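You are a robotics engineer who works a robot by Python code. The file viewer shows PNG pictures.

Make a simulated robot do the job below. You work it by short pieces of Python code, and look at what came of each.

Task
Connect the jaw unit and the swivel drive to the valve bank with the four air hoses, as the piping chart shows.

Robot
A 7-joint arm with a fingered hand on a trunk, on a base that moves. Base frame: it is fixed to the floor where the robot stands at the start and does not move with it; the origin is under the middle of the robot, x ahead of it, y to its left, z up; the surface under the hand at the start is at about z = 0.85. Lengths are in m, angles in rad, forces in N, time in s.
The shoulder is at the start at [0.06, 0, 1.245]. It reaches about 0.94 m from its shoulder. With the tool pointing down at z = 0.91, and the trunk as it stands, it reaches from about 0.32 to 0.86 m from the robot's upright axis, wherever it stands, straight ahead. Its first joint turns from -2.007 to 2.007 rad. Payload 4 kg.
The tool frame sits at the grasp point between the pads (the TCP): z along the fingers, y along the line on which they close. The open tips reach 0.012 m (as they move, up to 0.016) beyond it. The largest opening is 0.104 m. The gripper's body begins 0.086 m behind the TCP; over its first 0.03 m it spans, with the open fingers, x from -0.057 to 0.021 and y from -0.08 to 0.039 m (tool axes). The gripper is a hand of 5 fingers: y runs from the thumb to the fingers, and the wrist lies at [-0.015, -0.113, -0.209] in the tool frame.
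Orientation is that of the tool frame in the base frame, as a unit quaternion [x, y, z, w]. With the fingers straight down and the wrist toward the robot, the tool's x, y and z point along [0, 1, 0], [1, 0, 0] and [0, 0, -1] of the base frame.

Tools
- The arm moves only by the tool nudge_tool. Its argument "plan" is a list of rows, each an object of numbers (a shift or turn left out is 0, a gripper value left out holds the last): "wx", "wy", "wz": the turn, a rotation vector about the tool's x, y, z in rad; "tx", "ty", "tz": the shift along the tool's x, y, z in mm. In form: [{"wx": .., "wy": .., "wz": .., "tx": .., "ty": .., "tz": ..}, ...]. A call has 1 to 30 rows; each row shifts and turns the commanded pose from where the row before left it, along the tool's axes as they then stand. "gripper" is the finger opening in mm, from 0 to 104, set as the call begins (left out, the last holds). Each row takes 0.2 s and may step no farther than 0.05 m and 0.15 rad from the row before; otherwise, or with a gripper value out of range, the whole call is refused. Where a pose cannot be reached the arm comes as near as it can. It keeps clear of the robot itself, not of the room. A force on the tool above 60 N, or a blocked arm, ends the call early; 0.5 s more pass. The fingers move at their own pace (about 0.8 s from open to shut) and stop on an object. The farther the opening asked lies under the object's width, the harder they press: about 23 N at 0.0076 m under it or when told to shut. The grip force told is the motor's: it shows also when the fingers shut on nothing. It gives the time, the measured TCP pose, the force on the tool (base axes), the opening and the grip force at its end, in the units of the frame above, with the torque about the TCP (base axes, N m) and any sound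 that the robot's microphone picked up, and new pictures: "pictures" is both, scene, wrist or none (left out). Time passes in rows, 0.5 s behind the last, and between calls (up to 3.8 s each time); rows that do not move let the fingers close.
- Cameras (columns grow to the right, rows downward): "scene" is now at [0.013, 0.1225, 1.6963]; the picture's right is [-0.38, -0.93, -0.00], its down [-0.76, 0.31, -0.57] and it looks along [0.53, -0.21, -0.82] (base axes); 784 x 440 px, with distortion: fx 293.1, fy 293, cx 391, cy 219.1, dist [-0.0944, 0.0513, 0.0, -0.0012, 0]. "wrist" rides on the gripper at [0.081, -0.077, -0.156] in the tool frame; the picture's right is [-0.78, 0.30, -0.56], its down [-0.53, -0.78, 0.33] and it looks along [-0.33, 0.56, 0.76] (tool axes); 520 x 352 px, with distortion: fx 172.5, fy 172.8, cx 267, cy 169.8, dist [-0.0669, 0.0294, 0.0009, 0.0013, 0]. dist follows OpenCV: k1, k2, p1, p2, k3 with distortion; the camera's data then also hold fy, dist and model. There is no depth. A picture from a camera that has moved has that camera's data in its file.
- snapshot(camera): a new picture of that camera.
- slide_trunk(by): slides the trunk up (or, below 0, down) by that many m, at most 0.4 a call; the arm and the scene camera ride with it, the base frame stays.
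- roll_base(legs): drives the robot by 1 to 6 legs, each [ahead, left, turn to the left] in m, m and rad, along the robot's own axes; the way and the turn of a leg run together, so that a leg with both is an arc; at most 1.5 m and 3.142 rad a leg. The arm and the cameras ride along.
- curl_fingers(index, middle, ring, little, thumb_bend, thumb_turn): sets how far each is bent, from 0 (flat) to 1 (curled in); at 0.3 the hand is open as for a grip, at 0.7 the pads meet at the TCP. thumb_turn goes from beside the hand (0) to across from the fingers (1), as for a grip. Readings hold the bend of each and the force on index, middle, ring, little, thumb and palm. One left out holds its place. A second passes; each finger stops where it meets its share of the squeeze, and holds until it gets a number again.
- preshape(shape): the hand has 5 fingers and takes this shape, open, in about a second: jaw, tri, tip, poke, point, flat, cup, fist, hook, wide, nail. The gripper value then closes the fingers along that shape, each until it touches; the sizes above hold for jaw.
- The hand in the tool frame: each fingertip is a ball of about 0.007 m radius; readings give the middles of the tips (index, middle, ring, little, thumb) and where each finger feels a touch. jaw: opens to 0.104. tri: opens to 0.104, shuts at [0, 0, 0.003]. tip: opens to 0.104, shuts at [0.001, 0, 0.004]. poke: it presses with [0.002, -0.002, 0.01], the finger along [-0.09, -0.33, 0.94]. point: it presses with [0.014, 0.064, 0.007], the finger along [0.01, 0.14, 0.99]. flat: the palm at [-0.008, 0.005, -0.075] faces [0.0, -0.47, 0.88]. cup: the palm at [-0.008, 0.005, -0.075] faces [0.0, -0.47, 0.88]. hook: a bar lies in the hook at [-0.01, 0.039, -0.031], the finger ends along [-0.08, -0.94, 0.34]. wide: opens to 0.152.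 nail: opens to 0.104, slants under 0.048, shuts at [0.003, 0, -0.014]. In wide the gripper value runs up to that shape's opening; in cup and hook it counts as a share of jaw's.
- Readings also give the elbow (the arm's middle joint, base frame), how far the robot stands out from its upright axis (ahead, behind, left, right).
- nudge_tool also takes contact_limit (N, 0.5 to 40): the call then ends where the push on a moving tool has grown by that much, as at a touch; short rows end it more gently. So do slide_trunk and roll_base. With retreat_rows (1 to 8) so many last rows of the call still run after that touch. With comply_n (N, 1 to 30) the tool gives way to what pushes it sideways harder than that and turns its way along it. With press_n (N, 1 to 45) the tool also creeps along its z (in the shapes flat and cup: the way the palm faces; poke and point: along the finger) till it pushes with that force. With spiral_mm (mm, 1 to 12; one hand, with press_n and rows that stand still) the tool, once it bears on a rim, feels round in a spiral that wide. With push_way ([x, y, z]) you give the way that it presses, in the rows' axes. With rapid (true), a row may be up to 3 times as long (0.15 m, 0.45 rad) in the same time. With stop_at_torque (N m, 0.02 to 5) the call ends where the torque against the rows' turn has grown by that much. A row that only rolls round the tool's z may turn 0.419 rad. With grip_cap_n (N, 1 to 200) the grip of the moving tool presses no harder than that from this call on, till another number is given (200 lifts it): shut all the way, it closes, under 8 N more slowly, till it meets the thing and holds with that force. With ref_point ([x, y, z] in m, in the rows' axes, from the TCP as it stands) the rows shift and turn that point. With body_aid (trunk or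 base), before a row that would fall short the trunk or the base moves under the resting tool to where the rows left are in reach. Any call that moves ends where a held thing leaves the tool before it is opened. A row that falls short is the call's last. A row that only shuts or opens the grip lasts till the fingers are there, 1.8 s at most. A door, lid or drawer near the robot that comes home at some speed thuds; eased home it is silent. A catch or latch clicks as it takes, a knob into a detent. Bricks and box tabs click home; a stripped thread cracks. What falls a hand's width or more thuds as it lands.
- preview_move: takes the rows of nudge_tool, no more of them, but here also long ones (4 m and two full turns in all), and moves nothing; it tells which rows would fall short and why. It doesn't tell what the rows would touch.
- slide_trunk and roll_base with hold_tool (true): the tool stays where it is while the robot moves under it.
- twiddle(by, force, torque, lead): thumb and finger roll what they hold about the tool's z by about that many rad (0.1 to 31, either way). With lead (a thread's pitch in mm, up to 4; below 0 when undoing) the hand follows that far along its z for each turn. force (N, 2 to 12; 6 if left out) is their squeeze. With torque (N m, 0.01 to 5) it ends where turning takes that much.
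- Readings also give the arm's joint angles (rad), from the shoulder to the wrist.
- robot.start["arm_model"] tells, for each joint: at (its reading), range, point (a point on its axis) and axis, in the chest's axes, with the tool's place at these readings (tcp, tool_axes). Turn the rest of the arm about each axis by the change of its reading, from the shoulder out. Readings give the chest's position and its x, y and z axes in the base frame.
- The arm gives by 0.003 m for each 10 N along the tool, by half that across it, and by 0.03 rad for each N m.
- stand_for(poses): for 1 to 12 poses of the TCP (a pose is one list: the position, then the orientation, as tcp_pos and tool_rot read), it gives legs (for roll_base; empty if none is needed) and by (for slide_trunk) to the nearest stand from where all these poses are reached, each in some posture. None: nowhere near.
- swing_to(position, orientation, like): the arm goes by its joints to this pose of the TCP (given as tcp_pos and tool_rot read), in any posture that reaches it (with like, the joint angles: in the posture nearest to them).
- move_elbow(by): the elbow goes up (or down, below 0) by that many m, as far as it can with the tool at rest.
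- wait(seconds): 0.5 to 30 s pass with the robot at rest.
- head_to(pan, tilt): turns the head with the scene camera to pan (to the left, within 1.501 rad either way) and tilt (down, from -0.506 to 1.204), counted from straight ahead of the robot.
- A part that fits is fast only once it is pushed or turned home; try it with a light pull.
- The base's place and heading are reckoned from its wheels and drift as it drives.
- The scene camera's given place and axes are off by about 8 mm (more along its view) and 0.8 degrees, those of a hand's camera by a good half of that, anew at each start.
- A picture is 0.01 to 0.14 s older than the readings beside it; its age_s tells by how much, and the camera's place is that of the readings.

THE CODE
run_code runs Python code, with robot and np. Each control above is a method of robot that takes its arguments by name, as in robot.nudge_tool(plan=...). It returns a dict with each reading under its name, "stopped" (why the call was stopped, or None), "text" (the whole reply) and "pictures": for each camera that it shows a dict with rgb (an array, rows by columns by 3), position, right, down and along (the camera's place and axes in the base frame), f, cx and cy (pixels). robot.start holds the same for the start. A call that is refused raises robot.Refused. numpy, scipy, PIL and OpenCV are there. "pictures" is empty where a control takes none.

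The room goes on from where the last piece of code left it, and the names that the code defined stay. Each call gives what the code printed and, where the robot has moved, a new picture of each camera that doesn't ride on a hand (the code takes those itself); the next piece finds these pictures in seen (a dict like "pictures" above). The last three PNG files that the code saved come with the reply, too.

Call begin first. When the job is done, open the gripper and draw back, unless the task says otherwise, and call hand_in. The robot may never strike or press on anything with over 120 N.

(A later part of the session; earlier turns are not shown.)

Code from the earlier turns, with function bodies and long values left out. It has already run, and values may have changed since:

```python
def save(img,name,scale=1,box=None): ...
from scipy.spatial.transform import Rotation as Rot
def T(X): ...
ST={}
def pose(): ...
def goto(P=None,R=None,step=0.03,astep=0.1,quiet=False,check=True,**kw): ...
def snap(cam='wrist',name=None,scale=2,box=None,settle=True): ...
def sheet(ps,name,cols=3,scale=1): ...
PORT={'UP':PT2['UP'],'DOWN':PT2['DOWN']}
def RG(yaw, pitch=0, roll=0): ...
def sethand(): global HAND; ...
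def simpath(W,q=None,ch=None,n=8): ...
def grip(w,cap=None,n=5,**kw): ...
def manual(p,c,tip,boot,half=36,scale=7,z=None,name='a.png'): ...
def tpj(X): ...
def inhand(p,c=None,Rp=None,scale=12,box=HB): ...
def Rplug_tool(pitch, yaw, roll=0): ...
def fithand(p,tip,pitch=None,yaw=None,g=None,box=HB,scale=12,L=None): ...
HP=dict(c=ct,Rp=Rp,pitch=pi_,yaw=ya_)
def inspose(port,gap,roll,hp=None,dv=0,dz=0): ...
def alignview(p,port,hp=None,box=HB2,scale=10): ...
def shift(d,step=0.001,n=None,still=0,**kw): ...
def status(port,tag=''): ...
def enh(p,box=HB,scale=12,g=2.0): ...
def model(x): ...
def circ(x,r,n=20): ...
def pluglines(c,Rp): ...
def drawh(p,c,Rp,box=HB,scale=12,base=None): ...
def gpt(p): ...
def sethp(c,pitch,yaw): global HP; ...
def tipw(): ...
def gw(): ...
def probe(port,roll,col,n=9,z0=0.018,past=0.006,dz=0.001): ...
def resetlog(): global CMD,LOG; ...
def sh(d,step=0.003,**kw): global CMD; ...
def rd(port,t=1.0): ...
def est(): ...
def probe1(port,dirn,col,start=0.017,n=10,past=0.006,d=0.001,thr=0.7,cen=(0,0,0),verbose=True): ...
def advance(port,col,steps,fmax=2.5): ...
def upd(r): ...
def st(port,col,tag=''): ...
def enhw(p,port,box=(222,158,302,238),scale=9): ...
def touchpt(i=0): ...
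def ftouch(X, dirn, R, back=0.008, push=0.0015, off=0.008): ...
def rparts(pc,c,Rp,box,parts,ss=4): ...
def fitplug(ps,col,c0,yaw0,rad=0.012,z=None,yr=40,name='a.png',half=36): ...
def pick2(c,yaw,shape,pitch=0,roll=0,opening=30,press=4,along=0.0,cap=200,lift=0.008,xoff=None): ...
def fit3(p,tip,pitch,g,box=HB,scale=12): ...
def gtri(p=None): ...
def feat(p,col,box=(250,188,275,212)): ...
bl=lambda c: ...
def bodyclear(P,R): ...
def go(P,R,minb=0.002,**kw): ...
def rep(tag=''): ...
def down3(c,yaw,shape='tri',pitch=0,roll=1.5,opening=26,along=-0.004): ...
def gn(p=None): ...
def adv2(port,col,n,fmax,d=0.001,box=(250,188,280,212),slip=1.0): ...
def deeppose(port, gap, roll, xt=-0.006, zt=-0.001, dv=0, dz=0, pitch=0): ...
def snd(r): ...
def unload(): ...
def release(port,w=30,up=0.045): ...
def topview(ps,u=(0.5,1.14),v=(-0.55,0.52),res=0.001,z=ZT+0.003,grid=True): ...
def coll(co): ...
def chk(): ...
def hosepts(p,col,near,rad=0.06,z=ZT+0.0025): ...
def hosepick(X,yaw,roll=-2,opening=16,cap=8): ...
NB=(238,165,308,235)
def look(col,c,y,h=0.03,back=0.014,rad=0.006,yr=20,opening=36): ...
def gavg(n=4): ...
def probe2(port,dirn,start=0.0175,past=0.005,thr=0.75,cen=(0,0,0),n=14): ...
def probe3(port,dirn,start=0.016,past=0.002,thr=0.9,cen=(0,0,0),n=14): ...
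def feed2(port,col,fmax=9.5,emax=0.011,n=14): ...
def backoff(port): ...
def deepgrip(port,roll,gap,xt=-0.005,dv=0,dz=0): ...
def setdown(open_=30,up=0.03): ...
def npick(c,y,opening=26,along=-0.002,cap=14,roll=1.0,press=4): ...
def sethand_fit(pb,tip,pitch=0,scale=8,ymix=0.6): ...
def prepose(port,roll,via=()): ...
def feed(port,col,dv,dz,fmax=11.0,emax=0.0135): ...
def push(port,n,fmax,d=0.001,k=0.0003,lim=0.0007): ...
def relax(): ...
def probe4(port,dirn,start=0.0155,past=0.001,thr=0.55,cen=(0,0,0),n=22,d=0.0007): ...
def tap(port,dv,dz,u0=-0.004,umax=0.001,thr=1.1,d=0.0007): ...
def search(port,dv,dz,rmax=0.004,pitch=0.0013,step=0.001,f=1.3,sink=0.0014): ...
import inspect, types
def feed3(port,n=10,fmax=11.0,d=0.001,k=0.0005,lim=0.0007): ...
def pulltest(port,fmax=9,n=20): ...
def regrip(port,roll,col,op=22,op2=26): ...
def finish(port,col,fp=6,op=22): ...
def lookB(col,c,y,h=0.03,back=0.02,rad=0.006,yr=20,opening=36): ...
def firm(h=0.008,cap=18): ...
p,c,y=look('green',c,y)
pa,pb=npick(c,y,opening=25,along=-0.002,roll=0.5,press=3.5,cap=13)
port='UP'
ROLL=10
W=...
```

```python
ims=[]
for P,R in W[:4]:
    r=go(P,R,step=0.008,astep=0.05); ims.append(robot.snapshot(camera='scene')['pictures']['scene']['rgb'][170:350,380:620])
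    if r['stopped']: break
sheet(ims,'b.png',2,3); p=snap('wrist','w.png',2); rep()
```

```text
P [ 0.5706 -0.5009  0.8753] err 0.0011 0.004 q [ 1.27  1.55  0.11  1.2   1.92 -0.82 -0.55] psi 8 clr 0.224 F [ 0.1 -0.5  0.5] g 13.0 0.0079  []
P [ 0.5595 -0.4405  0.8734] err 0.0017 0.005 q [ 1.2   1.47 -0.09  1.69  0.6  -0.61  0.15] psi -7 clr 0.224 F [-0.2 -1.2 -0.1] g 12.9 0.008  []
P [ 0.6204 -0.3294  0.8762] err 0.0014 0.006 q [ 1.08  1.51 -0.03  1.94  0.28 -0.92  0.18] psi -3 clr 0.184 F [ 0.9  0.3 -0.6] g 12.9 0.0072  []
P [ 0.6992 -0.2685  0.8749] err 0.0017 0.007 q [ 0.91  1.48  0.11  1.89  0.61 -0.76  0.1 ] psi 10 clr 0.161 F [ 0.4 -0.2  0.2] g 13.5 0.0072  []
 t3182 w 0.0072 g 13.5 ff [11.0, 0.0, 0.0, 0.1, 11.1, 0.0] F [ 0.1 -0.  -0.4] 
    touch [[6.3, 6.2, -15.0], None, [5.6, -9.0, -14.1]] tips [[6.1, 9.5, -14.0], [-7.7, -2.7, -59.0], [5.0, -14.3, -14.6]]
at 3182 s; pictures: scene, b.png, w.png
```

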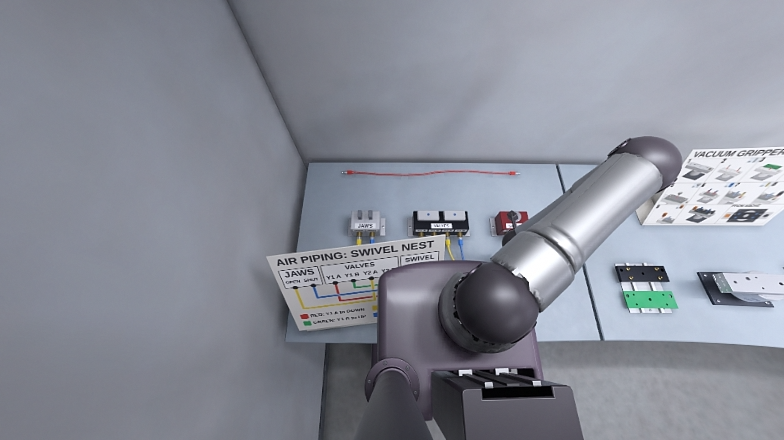

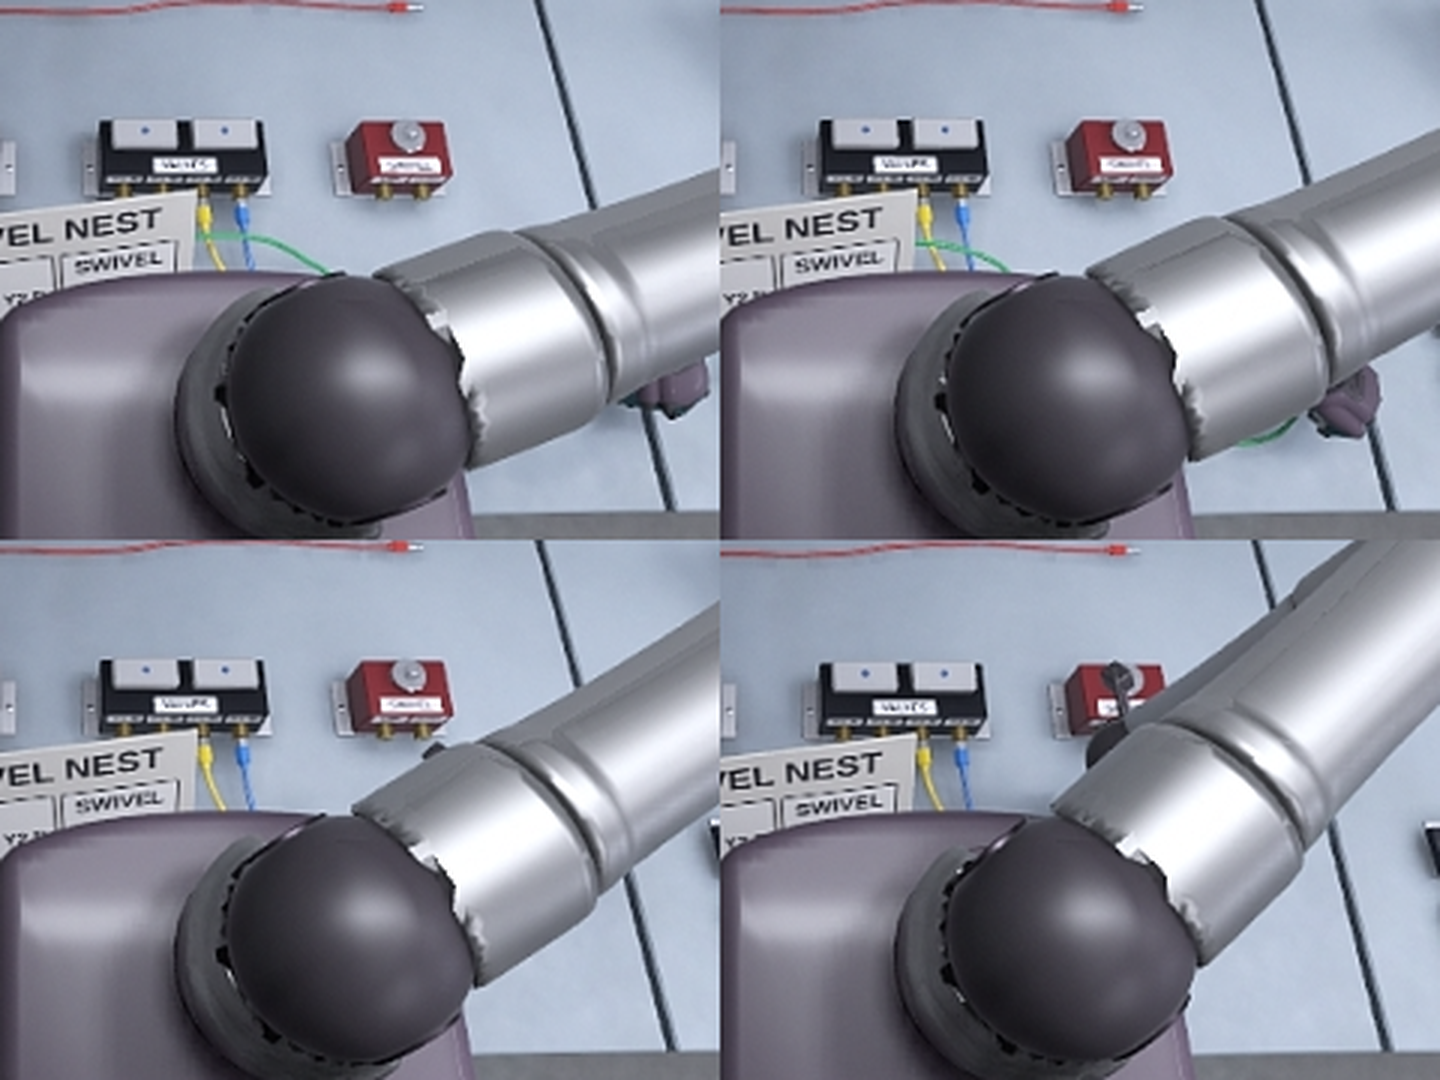

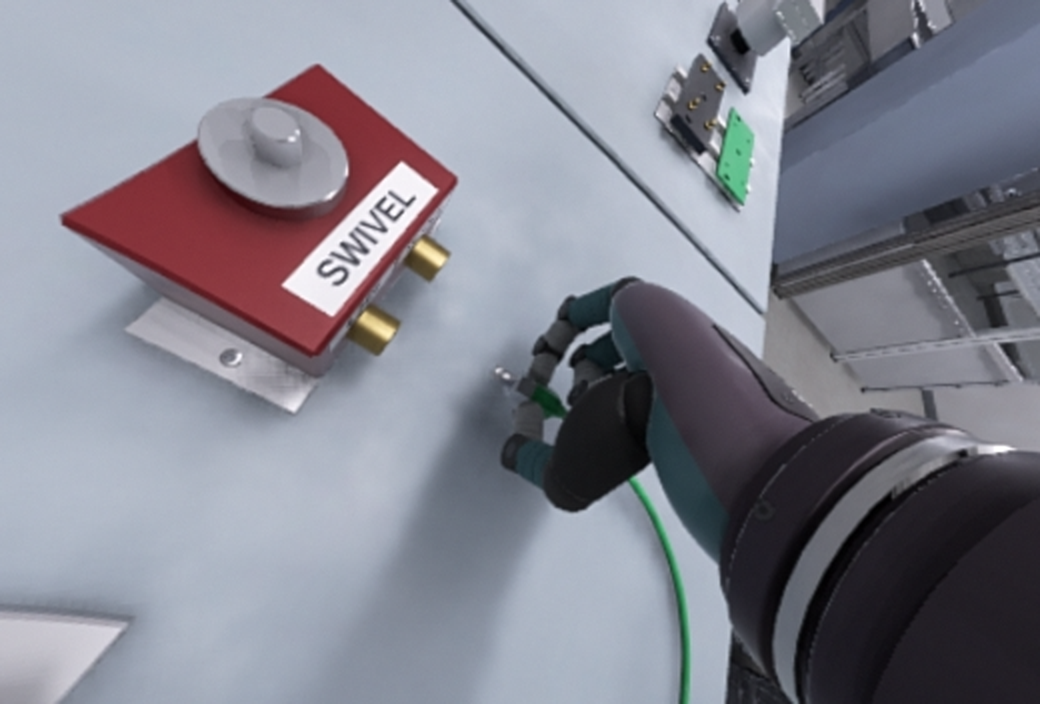

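```python
p=prepose(port,ROLL)
```

```text
P [ 0.7333 -0.2569  0.8721] err 0.0017 0.004 q [ 0.83  1.47  0.14  1.83  0.79 -0.68  0.03] psi 11 clr 0.168 F [ 0.4 -0.2 -0.8] g 12.7 0.0072  []
 t3189 w 0.0071 g 12.9 ff [11.0, 0.1, 0.0, 0.0, 10.9, 0.0] F [ 0.2 -0.1 -0. ] 
    touch [[5.7, 5.0, -14.9], None, [5.3, -9.2, -13.4]] tips [[5.9, 9.8, -14.8], [-7.7, -2.7, -59.0], [6.4, -13.7, -15.3]]
[-0.0144 -0.0013  0.0009]
at 3189 s; pictures: scene, w.png, a.png
```

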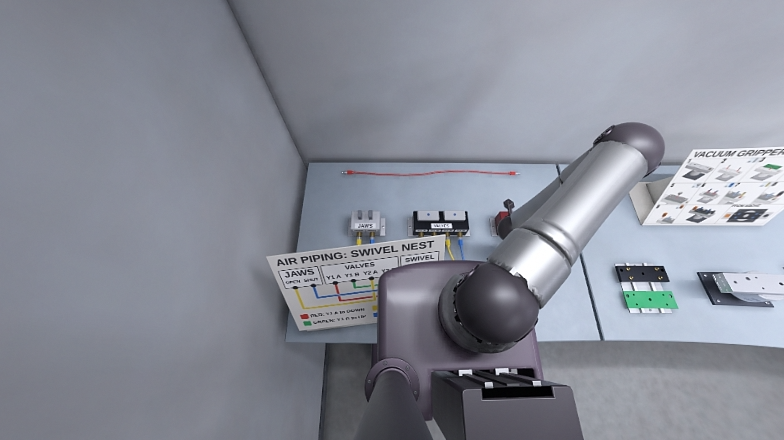

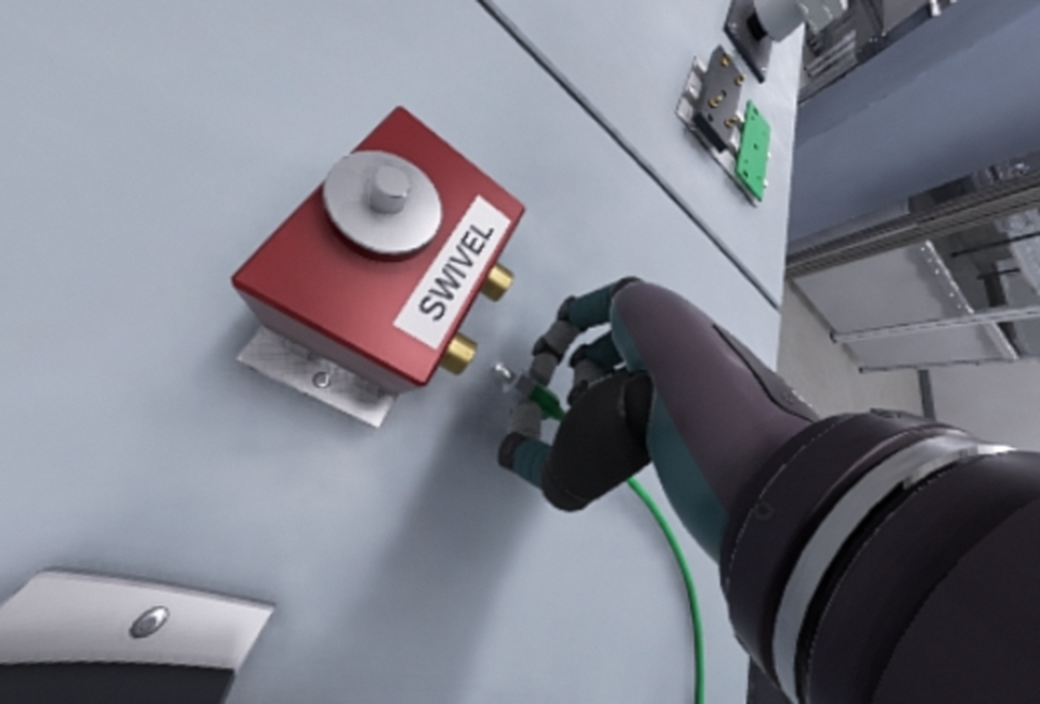

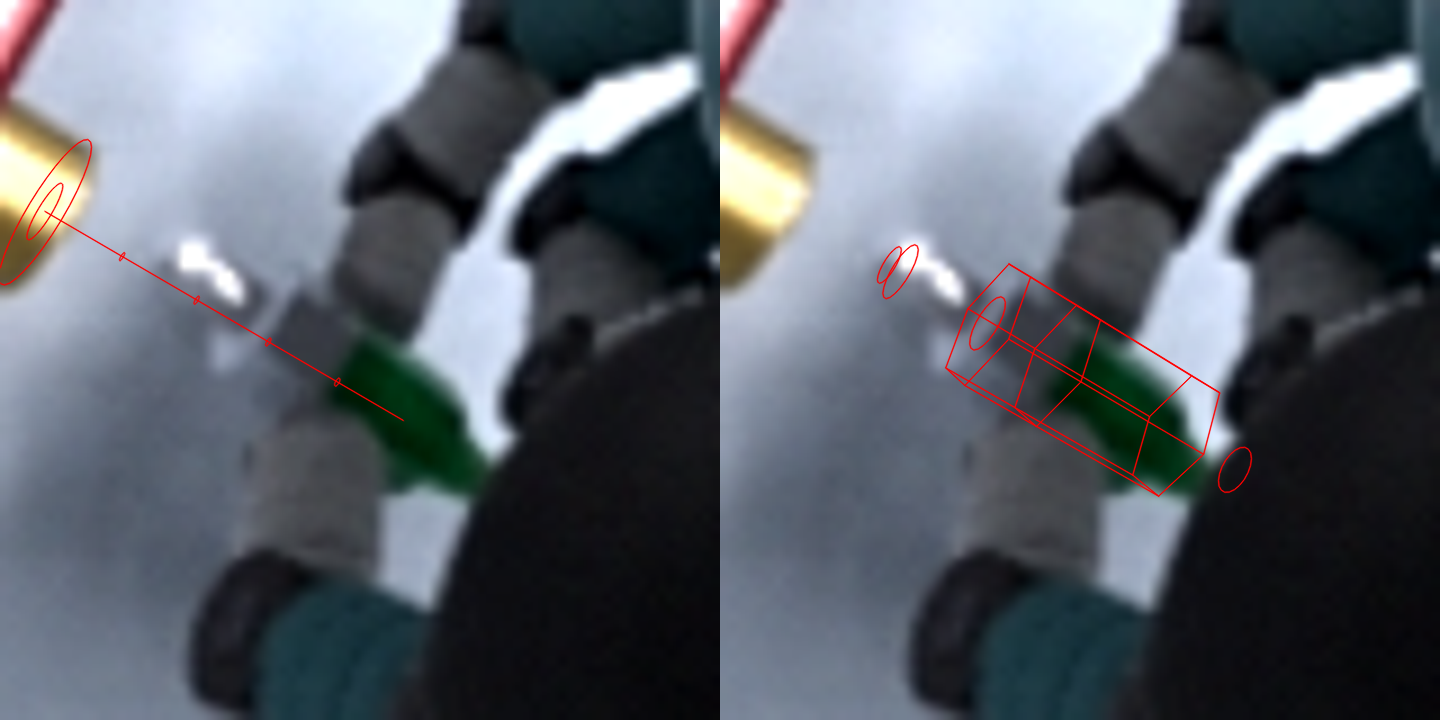

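```python
ct=probe4(port,[0,0,1],start=0.014,past=0.004,n=20,d=0.0006,cen=(0,0.001,0)); print('top',ct); rep()
```

```text
14.5:-0.05 13.9:0.10 13.3:0.02 12.7:-0.21 12.1:-0.07 11.5:0.02 10.9:0.44 10.3:0.43 9.7:0.75
top 0.0114820333821097
 t3240 w 0.0081 g 13.1 ff [11.2, 0.1, 0.0, 0.1, 11.2, 0.0] F [1.2 0.5 0.1] 
    touch [[3.3, 5.7, -14.0], None, [3.9, -9.4, -13.9]] tips [[5.4, 9.6, -13.8], [-7.7, -2.7, -59.0], [3.8, -13.8, -15.2]]
at 3240 s; pictures: scene
```

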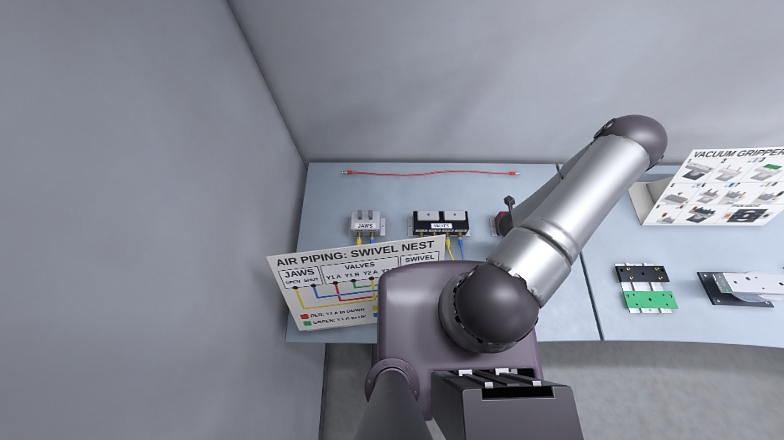

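```python
cl=probe4(port,[0,1,0],start=0.0165,past=0.003,n=16,d=0.0006,cen=(0,0,-0.001)); print('left',cl); rep()
cr=probe4(port,[0,-1,0],start=0.0145,past=0.003,n=16,d=0.0006,cen=(0,0,-0.001)); print('right',cr); rep()
cb=probe4(port,[0,0,-1],start=0.016,past=0.003,n=14,d=0.0006,cen=(0,0.001,0)); print('bottom',cb); rep()
```

```text
16.4:0.26 15.8:0.20 15.2:0.20 14.6:0.13 14.0:0.43 13.4:2.35
left 0.015717702182294145
 t3277 w 0.0083 g 13.0 ff [11.7, 0.0, 0.1, 0.0, 11.7, 0.2] F [0.1 0.1 0.2] 
    touch [[2.7, 5.8, -14.9], None, [3.7, -8.1, -14.1]] tips [[2.9, 10.1, -13.8], [-7.7, -2.7, -59.0], [3.8, -12.7, -15.1]]
   15.1:0.03 14.5:-0.11 13.9:0.02 13.3:0.14 12.7:-0.13 12.1:0.10 11.5:-0.09 10.9:0.62
right 0.011749304890208085
 t3316 w 0.0082 g 13.1 ff [11.3, 0.0, 0.0, 0.1, 11.2, 0.1] F [ 0.8 -0.8  0.4] 
    touch [[2.9, 7.0, -14.8], None, [2.5, -8.4, -14.6]] tips [[3.4, 10.6, -13.7], [-7.7, -2.7, -59.0], [2.7, -13.5, -15.3]]
   16.2:0.14 15.6:-0.08 15.0:0.09 14.4:0.20 13.8:0.12 13.2:0.13 12.6:0.24 12.0:0.46 11.4:0.61
bottom 0.01307332003039157
 t3361 w 0.0086 g 13.5 ff [12.4, 0.0, 0.1, 0.1, 12.0, 0.0] F [-0.8 -0.4 -1.6] 
    touch [[2.6, 6.2, -14.2], None, [3.4, -8.4, -14.0]] tips [[4.1, 10.1, -13.8], [-7.7, -2.7, -59.0], [0.9, -13.1, -14.5]]
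at 3361 s; pictures: scene
```

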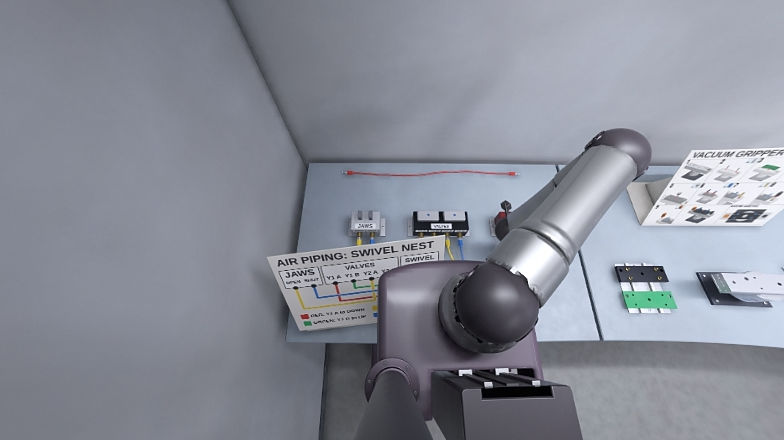

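```python
sh([0,0.0014-est()[1],-0.0008-est()[2]]); rd(port,1); ok=feed(port,'green',0.0014,-0.0008); print(ok); rep()
```

```text
[-4.   1.4 -0.8] F [ 0.2  0.2 -0.5] 0.0086 [4.1 0.9]
[-3.   1.4 -0.8] F [-0.  -0.1 -0.3] 0.0077 [4.3 2.4]
[-2.   1.4 -0.8] F [ 0.1 -0.1 -0.2] 0.0077 [4.3 2.4]
[-1.   1.4 -0.8] F [ 0.2 -0.1 -0.3] 0.0077 [4.3 2.4]
[ 0.   1.4 -0.8] F [-0.1 -0.1 -0.2] 0.0077 [4.3 2.4]
[ 1.   1.4 -0.8] F [ 0.2  0.2 -0.2] 0.0084 [3.5 3.7]
[ 2.   1.3 -0.8] F [-1.7  0.8 -0.4] 0.0084 [3.5 3.7]
[ 3.   1.7 -0.8] F [-3.1  0.8 -0.5] 0.0083 [3.5 3.7]
[ 4.   2.  -0.9] F [-3.3  0.2 -0.1] 0.0083 [3.5 3.7]
[ 5.   2.  -0.9] F [-3.9 -0.4 -0.5] 0.0083 [3.5 3.7]
[ 6.   2.  -0.9] F [-5.1  0.1 -0.2] 0.0084 [3.5 3.7]
[ 7.   2.  -0.9] F [-5.6  0.1 -0.3] 0.0079 [3.1 3.2]
[ 8.   1.9 -0.8] F [-6.1 -0.3 -0.4] 0.0078 [3.1 3.2]
[ 9.   1.9 -0.8] F [-5.3 -0.  -0.1] 0.0078 [3.1 3.2]
[10.   1.9 -0.8] F [-5.7  0.3 -0. ] 0.0078 [3.1 3.2]
[11.   1.9 -0.8] F [-5.6  0.1  0.1] 0.0078 [3.1 3.2]
[12.   1.8 -0.8] F [-7.7 -0.   0.1] 0.0079 [3.1 2.2]
[13.   1.8 -0.8] F [-9.9 -0.5 -0.6] 0.0079 [3.1 2.2]
[14.   1.8 -0.8] F [-10.8  -0.9  -0.2] 0.0078 [3.1 2.2]
True
 t3390 w 0.0078 g 13.0 ff [11.3, 0.0, 0.0, 0.0, 10.4, 0.1] F [-10.8  -0.9  -0.2] 
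    touch [[2.8, 6.2, -14.0], None, [3.2, -8.3, -14.5]] tips [[3.1, 10.0, -14.5], [-7.7, -2.7, -59.0], [2.2, -13.5, -15.3]]
at 3390 s; pictures: scene, a.png
```

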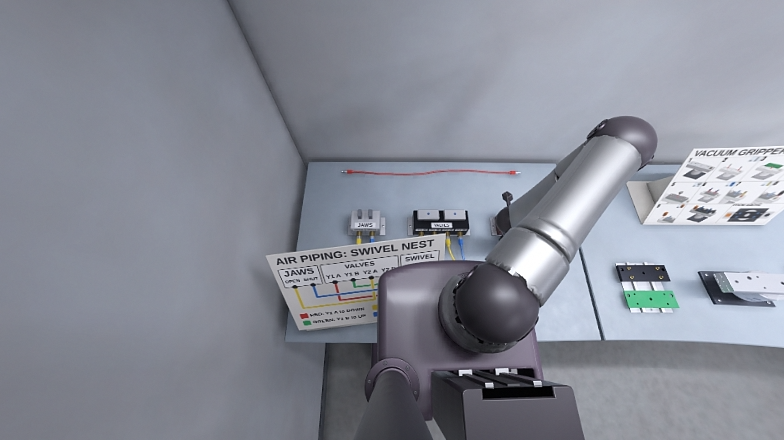

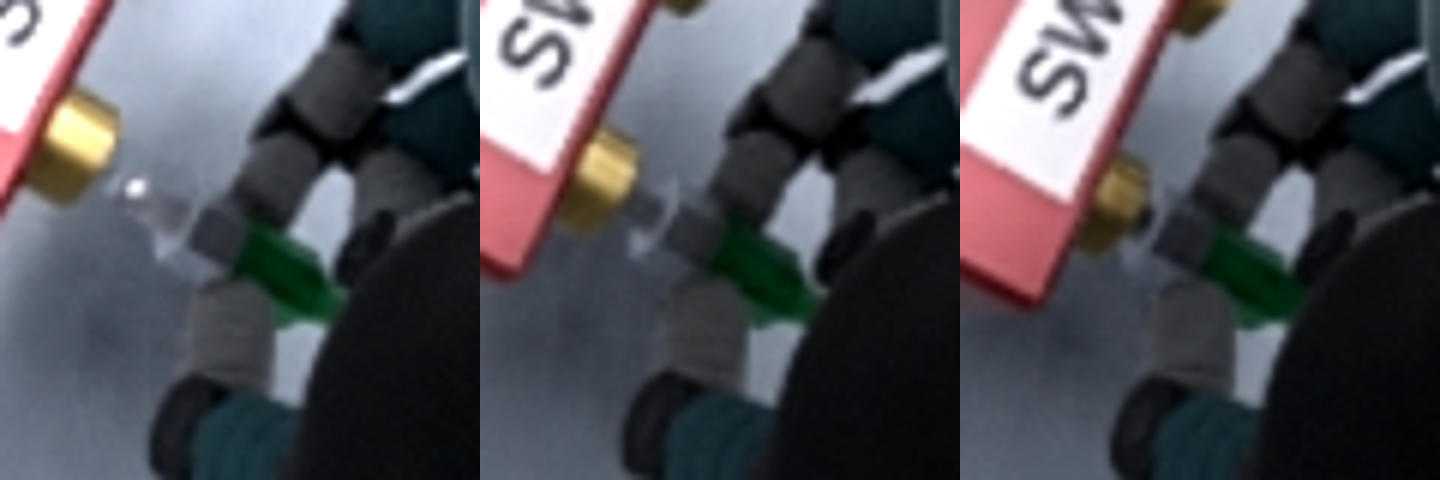

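```python
backoff(port); pa=regrip(port,ROLL,'green',op=26,op2=26); rep()
```

```text
unloaded [ 2.9 -0.1  0.5]
open t3396 w 0.0262 g 0.1 ff [0.0, 0.0, 0.0, 0.1, 0.1, 0.1] F [ 0.6 -0.1  0.2] 
    touch [None, None, None] tips [[2.3, 19.8, -14.5], [-7.6, -4.2, -47.9], [3.1, -20.7, -15.1]]
P [ 0.7539 -0.2626  0.9214] err 0.0018 0.002 q [ 0.78  1.31  0.13  1.91  0.93 -0.62 -0.07] psi 10 clr 0.175 F [-0.4 -0.3  0.2] g 0.0 0.0262  []
P [ 0.7551 -0.2634  0.9187] err 0.0017 0.008 q [ 0.8   1.32  0.14  1.91  0.87 -0.62 -0.05] psi 10 clr 0.174 F [ 0.  -0.3  0.3] g 0.1 0.0236  []
 t3403 w 0.0236 g 0.0 ff [0.0, 0.0, 0.0, 0.0, 0.0, 0.0] F [-0.4 -0.1  0.2] 
    touch [None, None, None] tips [[7.8, 19.7, 3.8], [-8.9, 19.9, 4.1], [0.0, -21.5, 2.9]]
at 3403 s; pictures: scene, w.png, a.png
```

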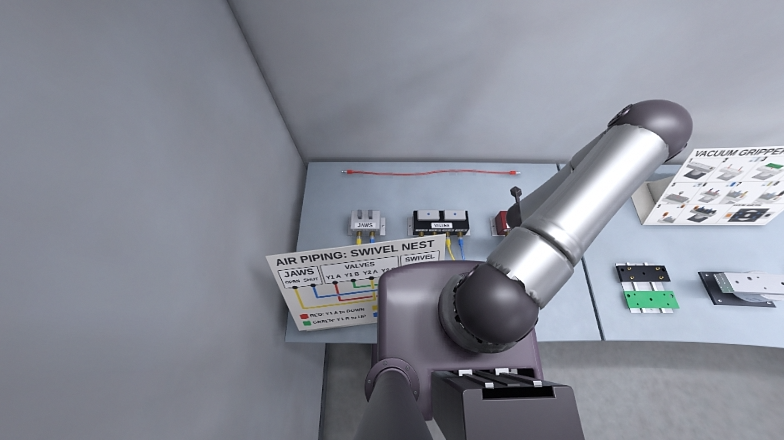

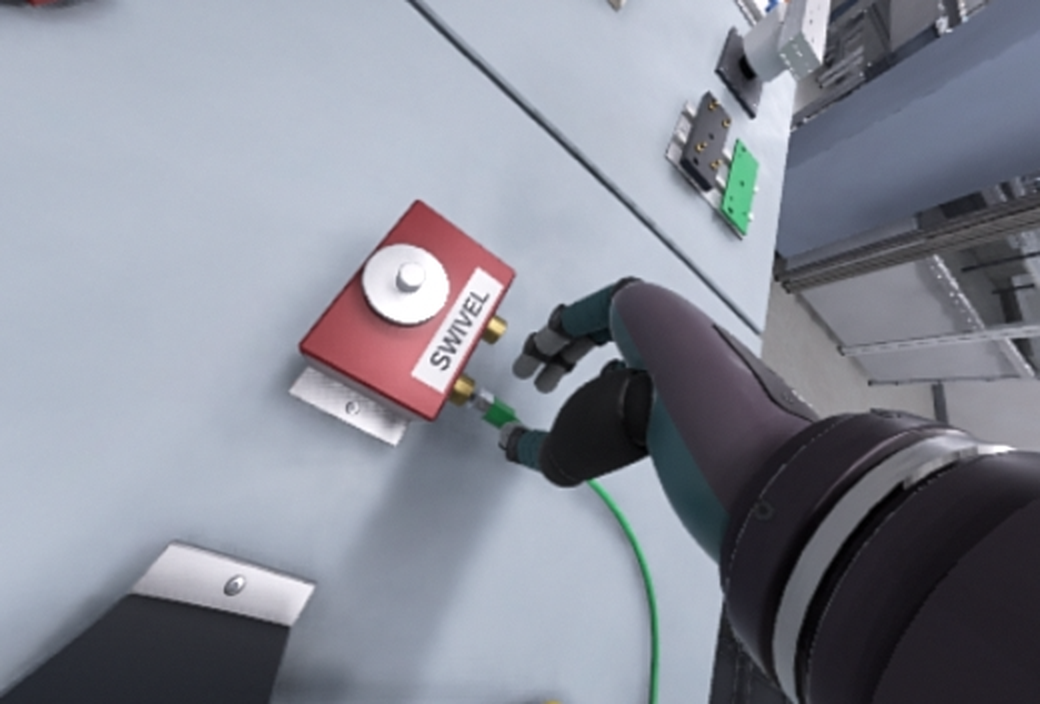

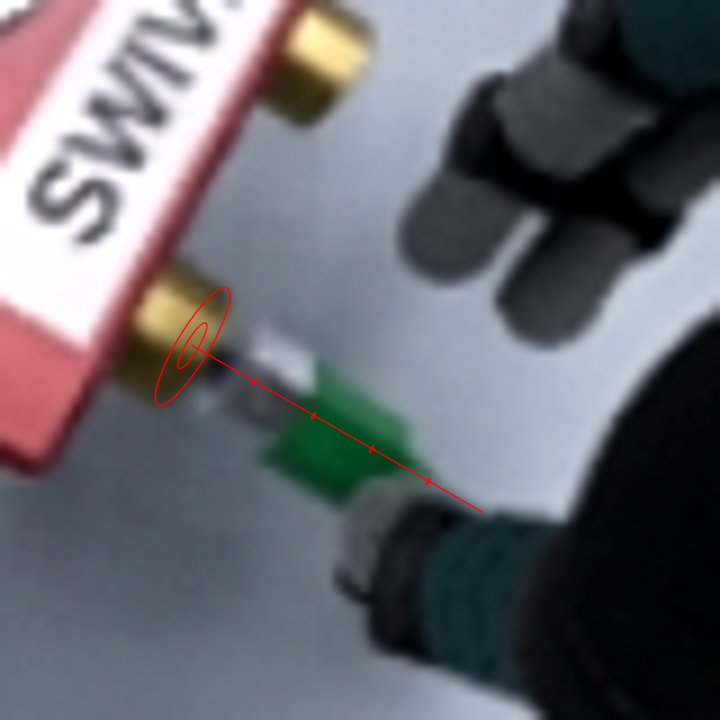

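```python
deepgrip(port,ROLL,0.006,-0.0115,dz=-0.0005,dv=0.001); unload()
```

```text
P [ 0.7497 -0.2566  0.8852] err 0.0013 0.006 q [ 0.8   1.42  0.14  1.85  0.81 -0.66  0.  ] psi 11 clr 0.168 F [0.3 0.3 0.1] g 0.0 0.0236  []
soft t3411 w 0.0057 g 8.0 ff [6.8, 2.1, 0.0, 0.0, 7.7, 0.0] F [-0.3 -0.9  0.1] 
    touch [[8.9, 4.1, 4.5], [-7.1, 1.7, 1.2], [0.2, -9.9, 2.1]] tips [[8.9, 9.2, 5.1], [-8.7, 5.4, 4.0], [0.7, -14.7, 3.6]]
firm t3412 w 0.0011 g 23.1 ff [14.1, 8.6, 0.1, 0.0, 21.4, 0.0] F [-1.8 -1.9  0.1] 
    touch [[8.9, 4.0, 3.5], [-5.0, 1.1, 0.2], [1.0, -10.5, 0.9]] tips [[9.0, 8.1, 5.7], [-6.3, 3.9, 2.7], [1.2, -13.3, 2.3]]
unloaded [-0.9 -1.  -0.1]
at 3415 s; pictures: scene, b.png
```

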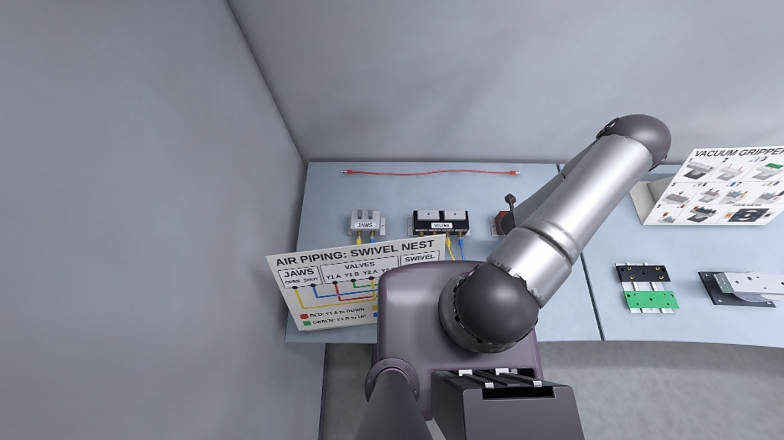

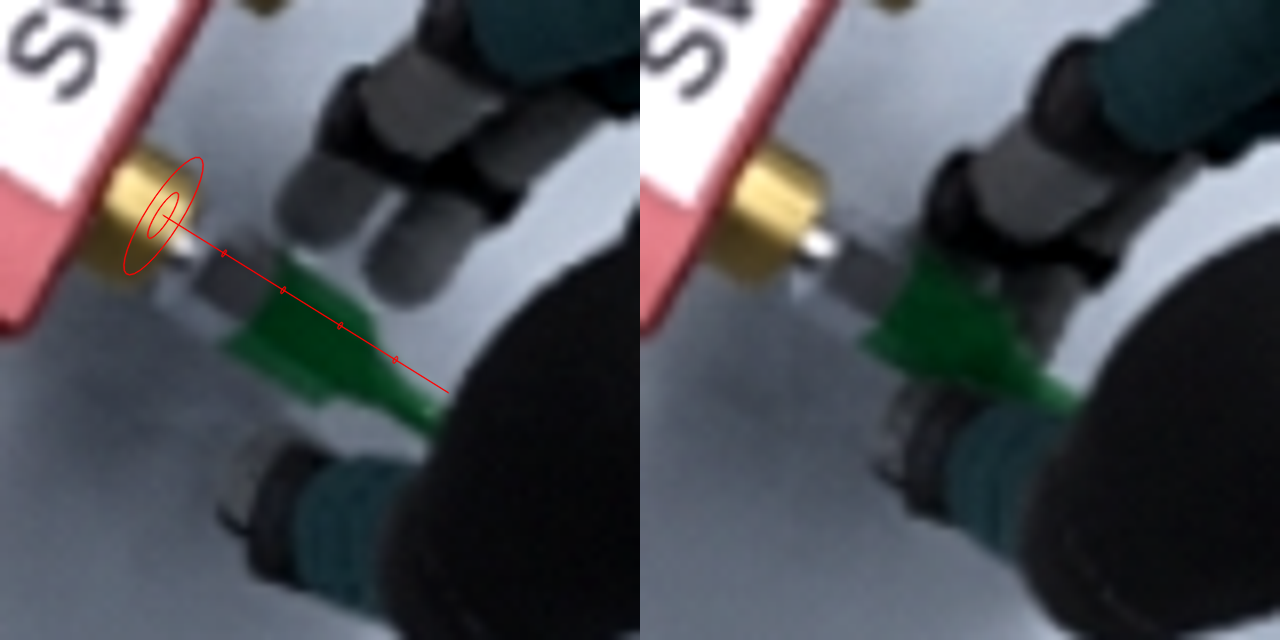

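```python
src=inspect.getsource(push).replace("r['gripper_width']<0.001","r['gripper_width']<0.0001"); exec(src)
ok=push(port,26,28); print(ok); rep()
```

```text
[-33.4  -3.6  -1.7] F [-2.  -0.2  0. ] 0.0011 [13.2, 8.0] 21.5 x [ 9.2 -6.3  1.2]  
[-33.2  -3.6  -1.7] F [-5.4 -1.7 -0. ] 0.0011 [13.4, 8.7] 21.5 x [ 9.2 -6.3 -0.9]  
[-32.7  -3.9  -1.9] F [-9.1 -1.4 -0. ] 0.001 [13.5, 9.7] 21.6 x [ 9.2 -6.3 -0.9]  
[-32.1  -4.2  -3.7] F [-9.7 -1.5  0. ] 0.001 [13.3, 10.0] 21.9 x [ 9.2 -6.3 -0.9]  
[-32.5  -3.6  -3.6] F [-11.3  -0.8  -0.1] 0.0009 [12.9, 10.4] 22.4 x [ 9.2 -6.3 -0.9]  
[-32.3  -3.6  -3.3] F [-12.8  -1.3  -0.3] 0.0009 [13.5, 11.3] 22.2 x [ 9.2 -6.3 -0.9]  
[-32.2  -3.7  -3.6] F [-13.4  -1.6   0.4] 0.0009 [13.3, 11.5] 22.1 x [ 9.2 -6.3 -0.9]  
[-30.6  -4.4  -3. ] F [-14.8  -0.7  -0. ] 0.0008 [13.4, 12.1] 22.7 x [ 9.2 -6.3 -0.9]  
[-30.4  -4.4  -2.9] F [-16.7  -1.3   0.4] 0.0008 [13.4, 13.0] 22.4 x [ 9.2 -7.2 -2.1]  
[-29.7  -4.4  -3.4] F [-17.9  -0.3   0.1] 0.0 [13.6, 11.9] 23.1 x [ 7.7 -8.6 -3.3]  
False
 t3424 w 0.0 g 22.9 ff [13.6, 11.9, 0.0, 0.1, 23.1, 0.1] F [-17.9  -0.3   0.1] 
    touch [[8.0, 3.4, 2.6], [-5.7, 0.7, 1.2], [-2.0, -10.1, 1.1]] tips [[7.7, 5.5, 4.8], [-8.6, 3.6, 3.4], [-3.3, -14.1, 2.4]]
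at 3424 s; pictures: scene, a.png
```

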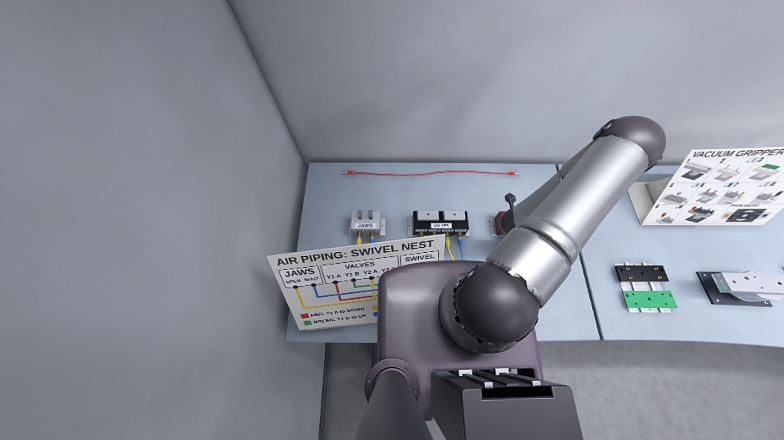

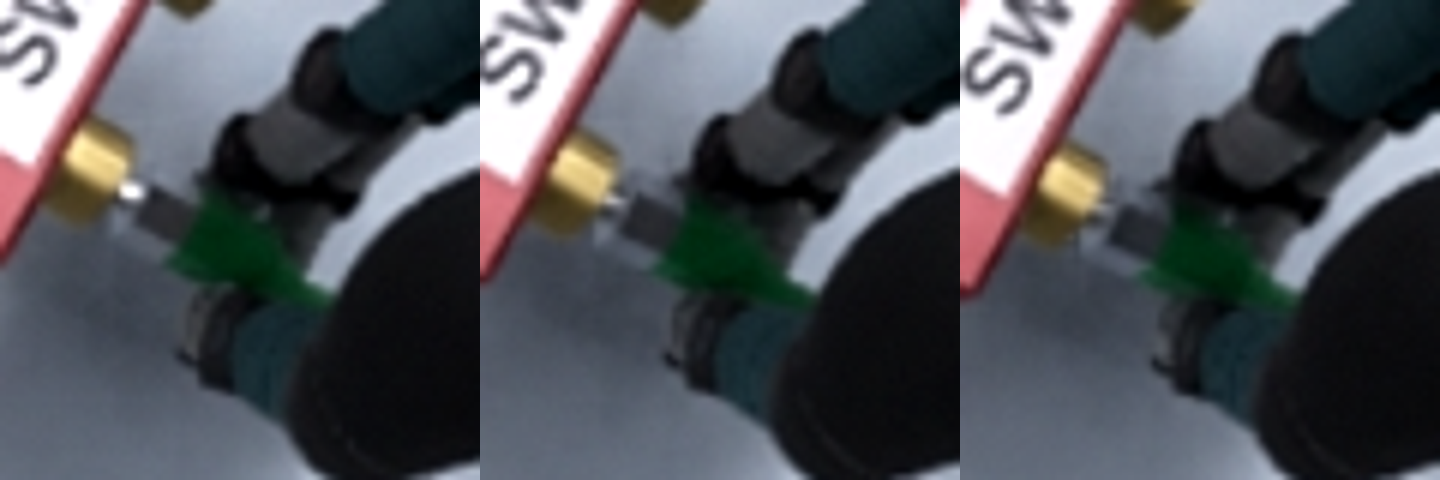

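```python
exec(src.replace("r['gripper_width']<0.0001","r['finger forces'][4]<8"))
ok=push(port,16,28); print(ok); rep()
```

```text
[-29.5  -4.3  -3.3] F [-18.   -1.3   0.2] 0.0 [13.8, 12.7] 22.8 x [ 7.7 -8.6 -3.3]  
[-29.2  -4.6  -3.3] F [-19.6  -0.1  -0.1] 0.0 [13.6, 13.6] 22.9 x [ 7.7 -8.6 -3.5]  
[-28.6  -5.2  -2.8] F [-20.1  -1.1   0. ] 0.0 [13.7, 13.8] 22.5 x [ 7.7 -8.6 -3.5]  
[-28.3  -5.4  -2.9] F [-21.7  -0.2   0.2] 0.0 [13.5, 14.8] 23.1 x [ 7.7 -8.6 -3.5]  
[-28.   -5.3  -3. ] F [-23.4  -1.1  -0.2] 0.0 [13.6, 16.1] 22.5 x [ 7.7 -8.6 -3.5]  
[-28.1  -5.8  -4. ] F [-24.1  -0.1  -0. ] 0.0 [13.5, 16.5] 23.0 x [ 7.7 -8.6 -3.5]  
[-27.6  -5.8  -4.2] F [-26.9   0.4   0.2] 0.0 [13.3, 18.8] 23.2 x [ 7.7 -8.6 -3.5]  
[-27.6  -5.8  -4.3] F [-27.3   0.1  -0.2] 0.0 [13.3, 18.9] 23.3 x [ 7.7 -8.6 -3.5]  
[-26.4  -5.9  -3.1] F [-30.    0.4   0.1] 0.0 [13.2, 20.7] 23.5 x [ 7.7 -8.6 -3.5]  
False
 t3432 w 0.0 g 23.2 ff [13.2, 20.7, 0.0, 0.0, 23.5, 0.0] F [-30.    0.4   0.1] 
    touch [[7.8, 2.8, 1.8], [-5.6, 3.1, 1.7], [-4.0, -10.7, 0.0]] tips [[7.7, 5.5, 4.8], [-8.6, 3.6, 3.4], [-3.5, -13.6, 1.6]]
at 3432 s; pictures: scene, a.png
```

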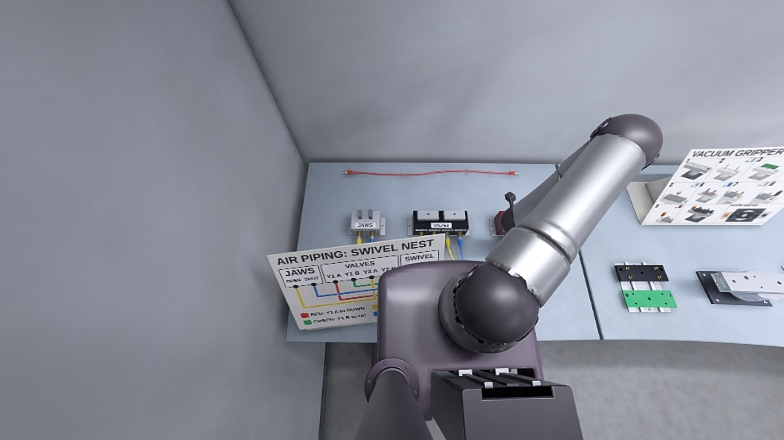

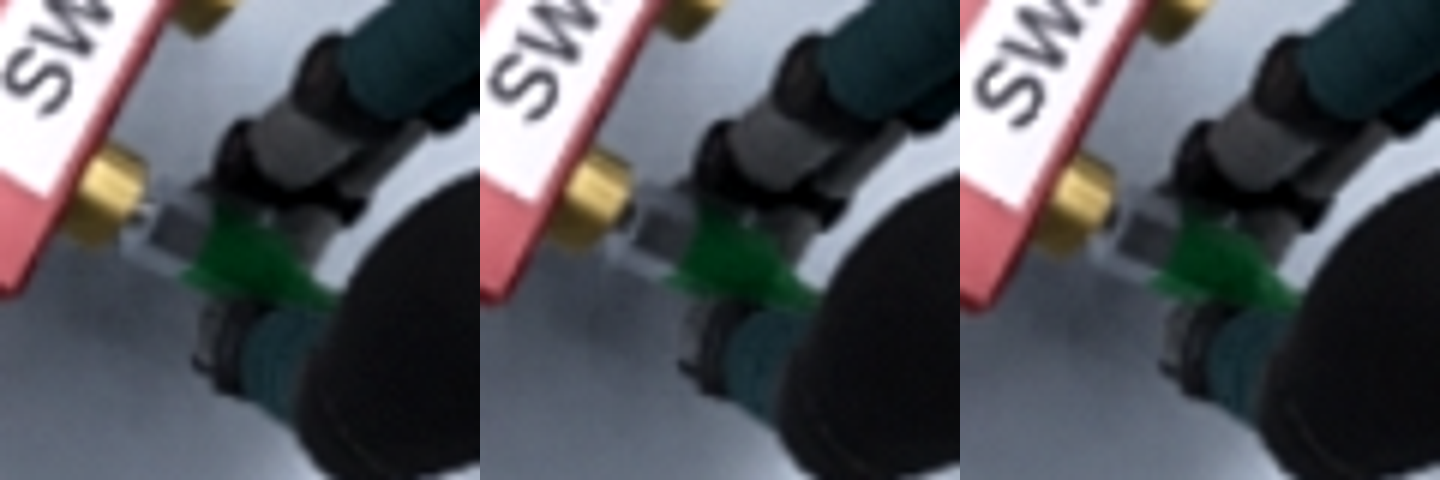

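```python
upd(robot.wait(seconds=2)); r=ST['r']; print([k for k in r.keys()])
P,R=pose(); Rn=RG(-0.3,0,ROLL); print('tilt (deg, table axes)',np.degrees(Rot.from_matrix(R@Rn.T).as_rotvec()).round(1))
F=T(r['mean force']); Tq=np.mean([T(upd(robot.wait(seconds=0.5))[[k for k in r if 'torque' in k][0]]) for i in range(6)],0); print(F,Tq,'at stem',Tq+np.cross(P-(PORT[port]+[0.004,0.001,-0.0008]),F))
```

```text
['stopped', 'text', 't', 'tcp_pos', 'tool_rot', 'ft_force', 'mean force', 'wrist_torque', 'gripper_width', 'grasp_force', 'shape', 'bend', 'finger forces', 'fingertips', 'touch', 'joint angles', 'elbow', 'trunk travel left (down, up)', 'robot x, y, heading', 'stands out', 'chest position', 'chest axes', 'head pan, tilt', 'pictures']
tilt (deg, table axes) [ 0.4  1.  -0.5]
[-29.8722   0.9065  -0.13  ] [-0.0049  0.0467 -0.1217] at stem [-0.0019  0.1125 -0.3561]
at 3437 s; pictures: scene
```

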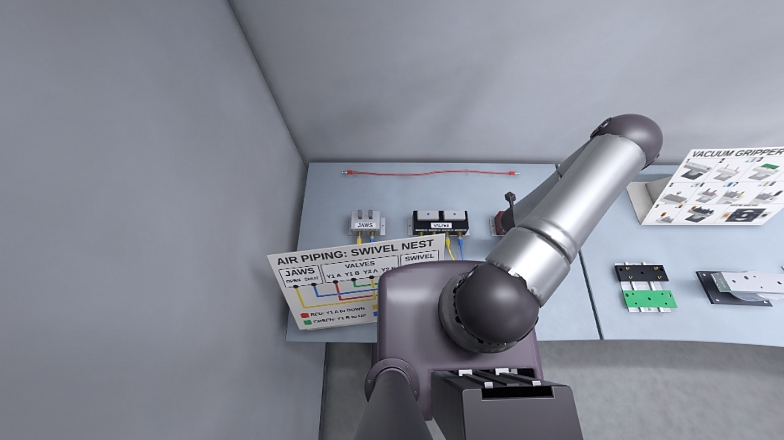

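```python
def stemT(port,n=3):
    Ts=[];Fs=[]
    for i in range(n):
        r=upd(robot.wait(seconds=0.5)); Ts.append(T(r['wrist_torque'])); Fs.append(T(r['mean force'])); ex=snd(r)
    F=np.mean(Fs,0); P,R=pose(); return F,np.mean(Ts,0)+np.cross(P-(PORT[port]+[0.004,0.001,-0.0008]),F)
for k in range(8):
    r=shift([0,0.0007,0],n=1,still=3); ex=snd(r); F,M=stemT(port); print(((pose()[0]-PORT[port])*1000).round(1),F.round(1),M.round(2),np.array(ST['r']['fingertips'])[[0,1,4],0],ex or '')
    if ex or abs(F[1])>7 or M[2]>-0.05: break
p=snap(settle=False); save(enh(p,(222,158,302,238),8),'a.png'); rep()
```

```text
[-26.2  -5.8  -3.2] [-30.   -0.2   0.1] [ 0.01  0.12 -0.32] [ 0.0077 -0.0086 -0.0035] 
[-26.2  -5.6  -3.2] [-30.5  -1.4  -0. ] [ 0.01  0.11 -0.28] [ 0.0077 -0.0086 -0.0035] 
[-26.1  -5.6  -3.2] [-30.3  -1.6   0.2] [ 0.    0.14 -0.29] [ 0.0077 -0.0086 -0.0035] 
[-26.7  -5.5  -2.8] [-30.4  -3.   -0. ] [-0.01  0.12 -0.24] [ 0.0077 -0.0077 -0.0035] 
[-26.6  -5.2  -2.9] [-30.1  -3.4  -0.1] [-0.01  0.1  -0.24] [ 0.0077 -0.0077 -0.0035] 
[-26.6  -5.1  -2.7] [-28.4  -3.2  -0.1] [ 0.02  0.08 -0.25] [ 0.0077 -0.0077 -0.0041] 
[-27.1  -4.1  -4.7] [-28.   -4.4  -0. ] [-0.    0.19 -0.15] [ 0.0077 -0.0077 -0.0041] 
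[-25.4  -2.3  -3.2] [-27.5  -5.   -0.3] [-0.02  0.16 -0.11] [ 0.0093 -0.0077 -0.0041] 
 t3456 w 0.0 g 22.6 ff [16.1, 19.4, 0.0, 0.1, 21.6, 0.0] F [-27.   -4.8  -0.3] 
    touch [[8.9, 4.1, 1.8], [-4.6, 3.1, 1.9], [-3.2, -9.5, 0.0]] tips [[9.3, 6.5, 5.1], [-7.7, 3.5, 4.3], [-4.1, -13.1, 1.7]]
at 3457 s; pictures: scene, a.png
```

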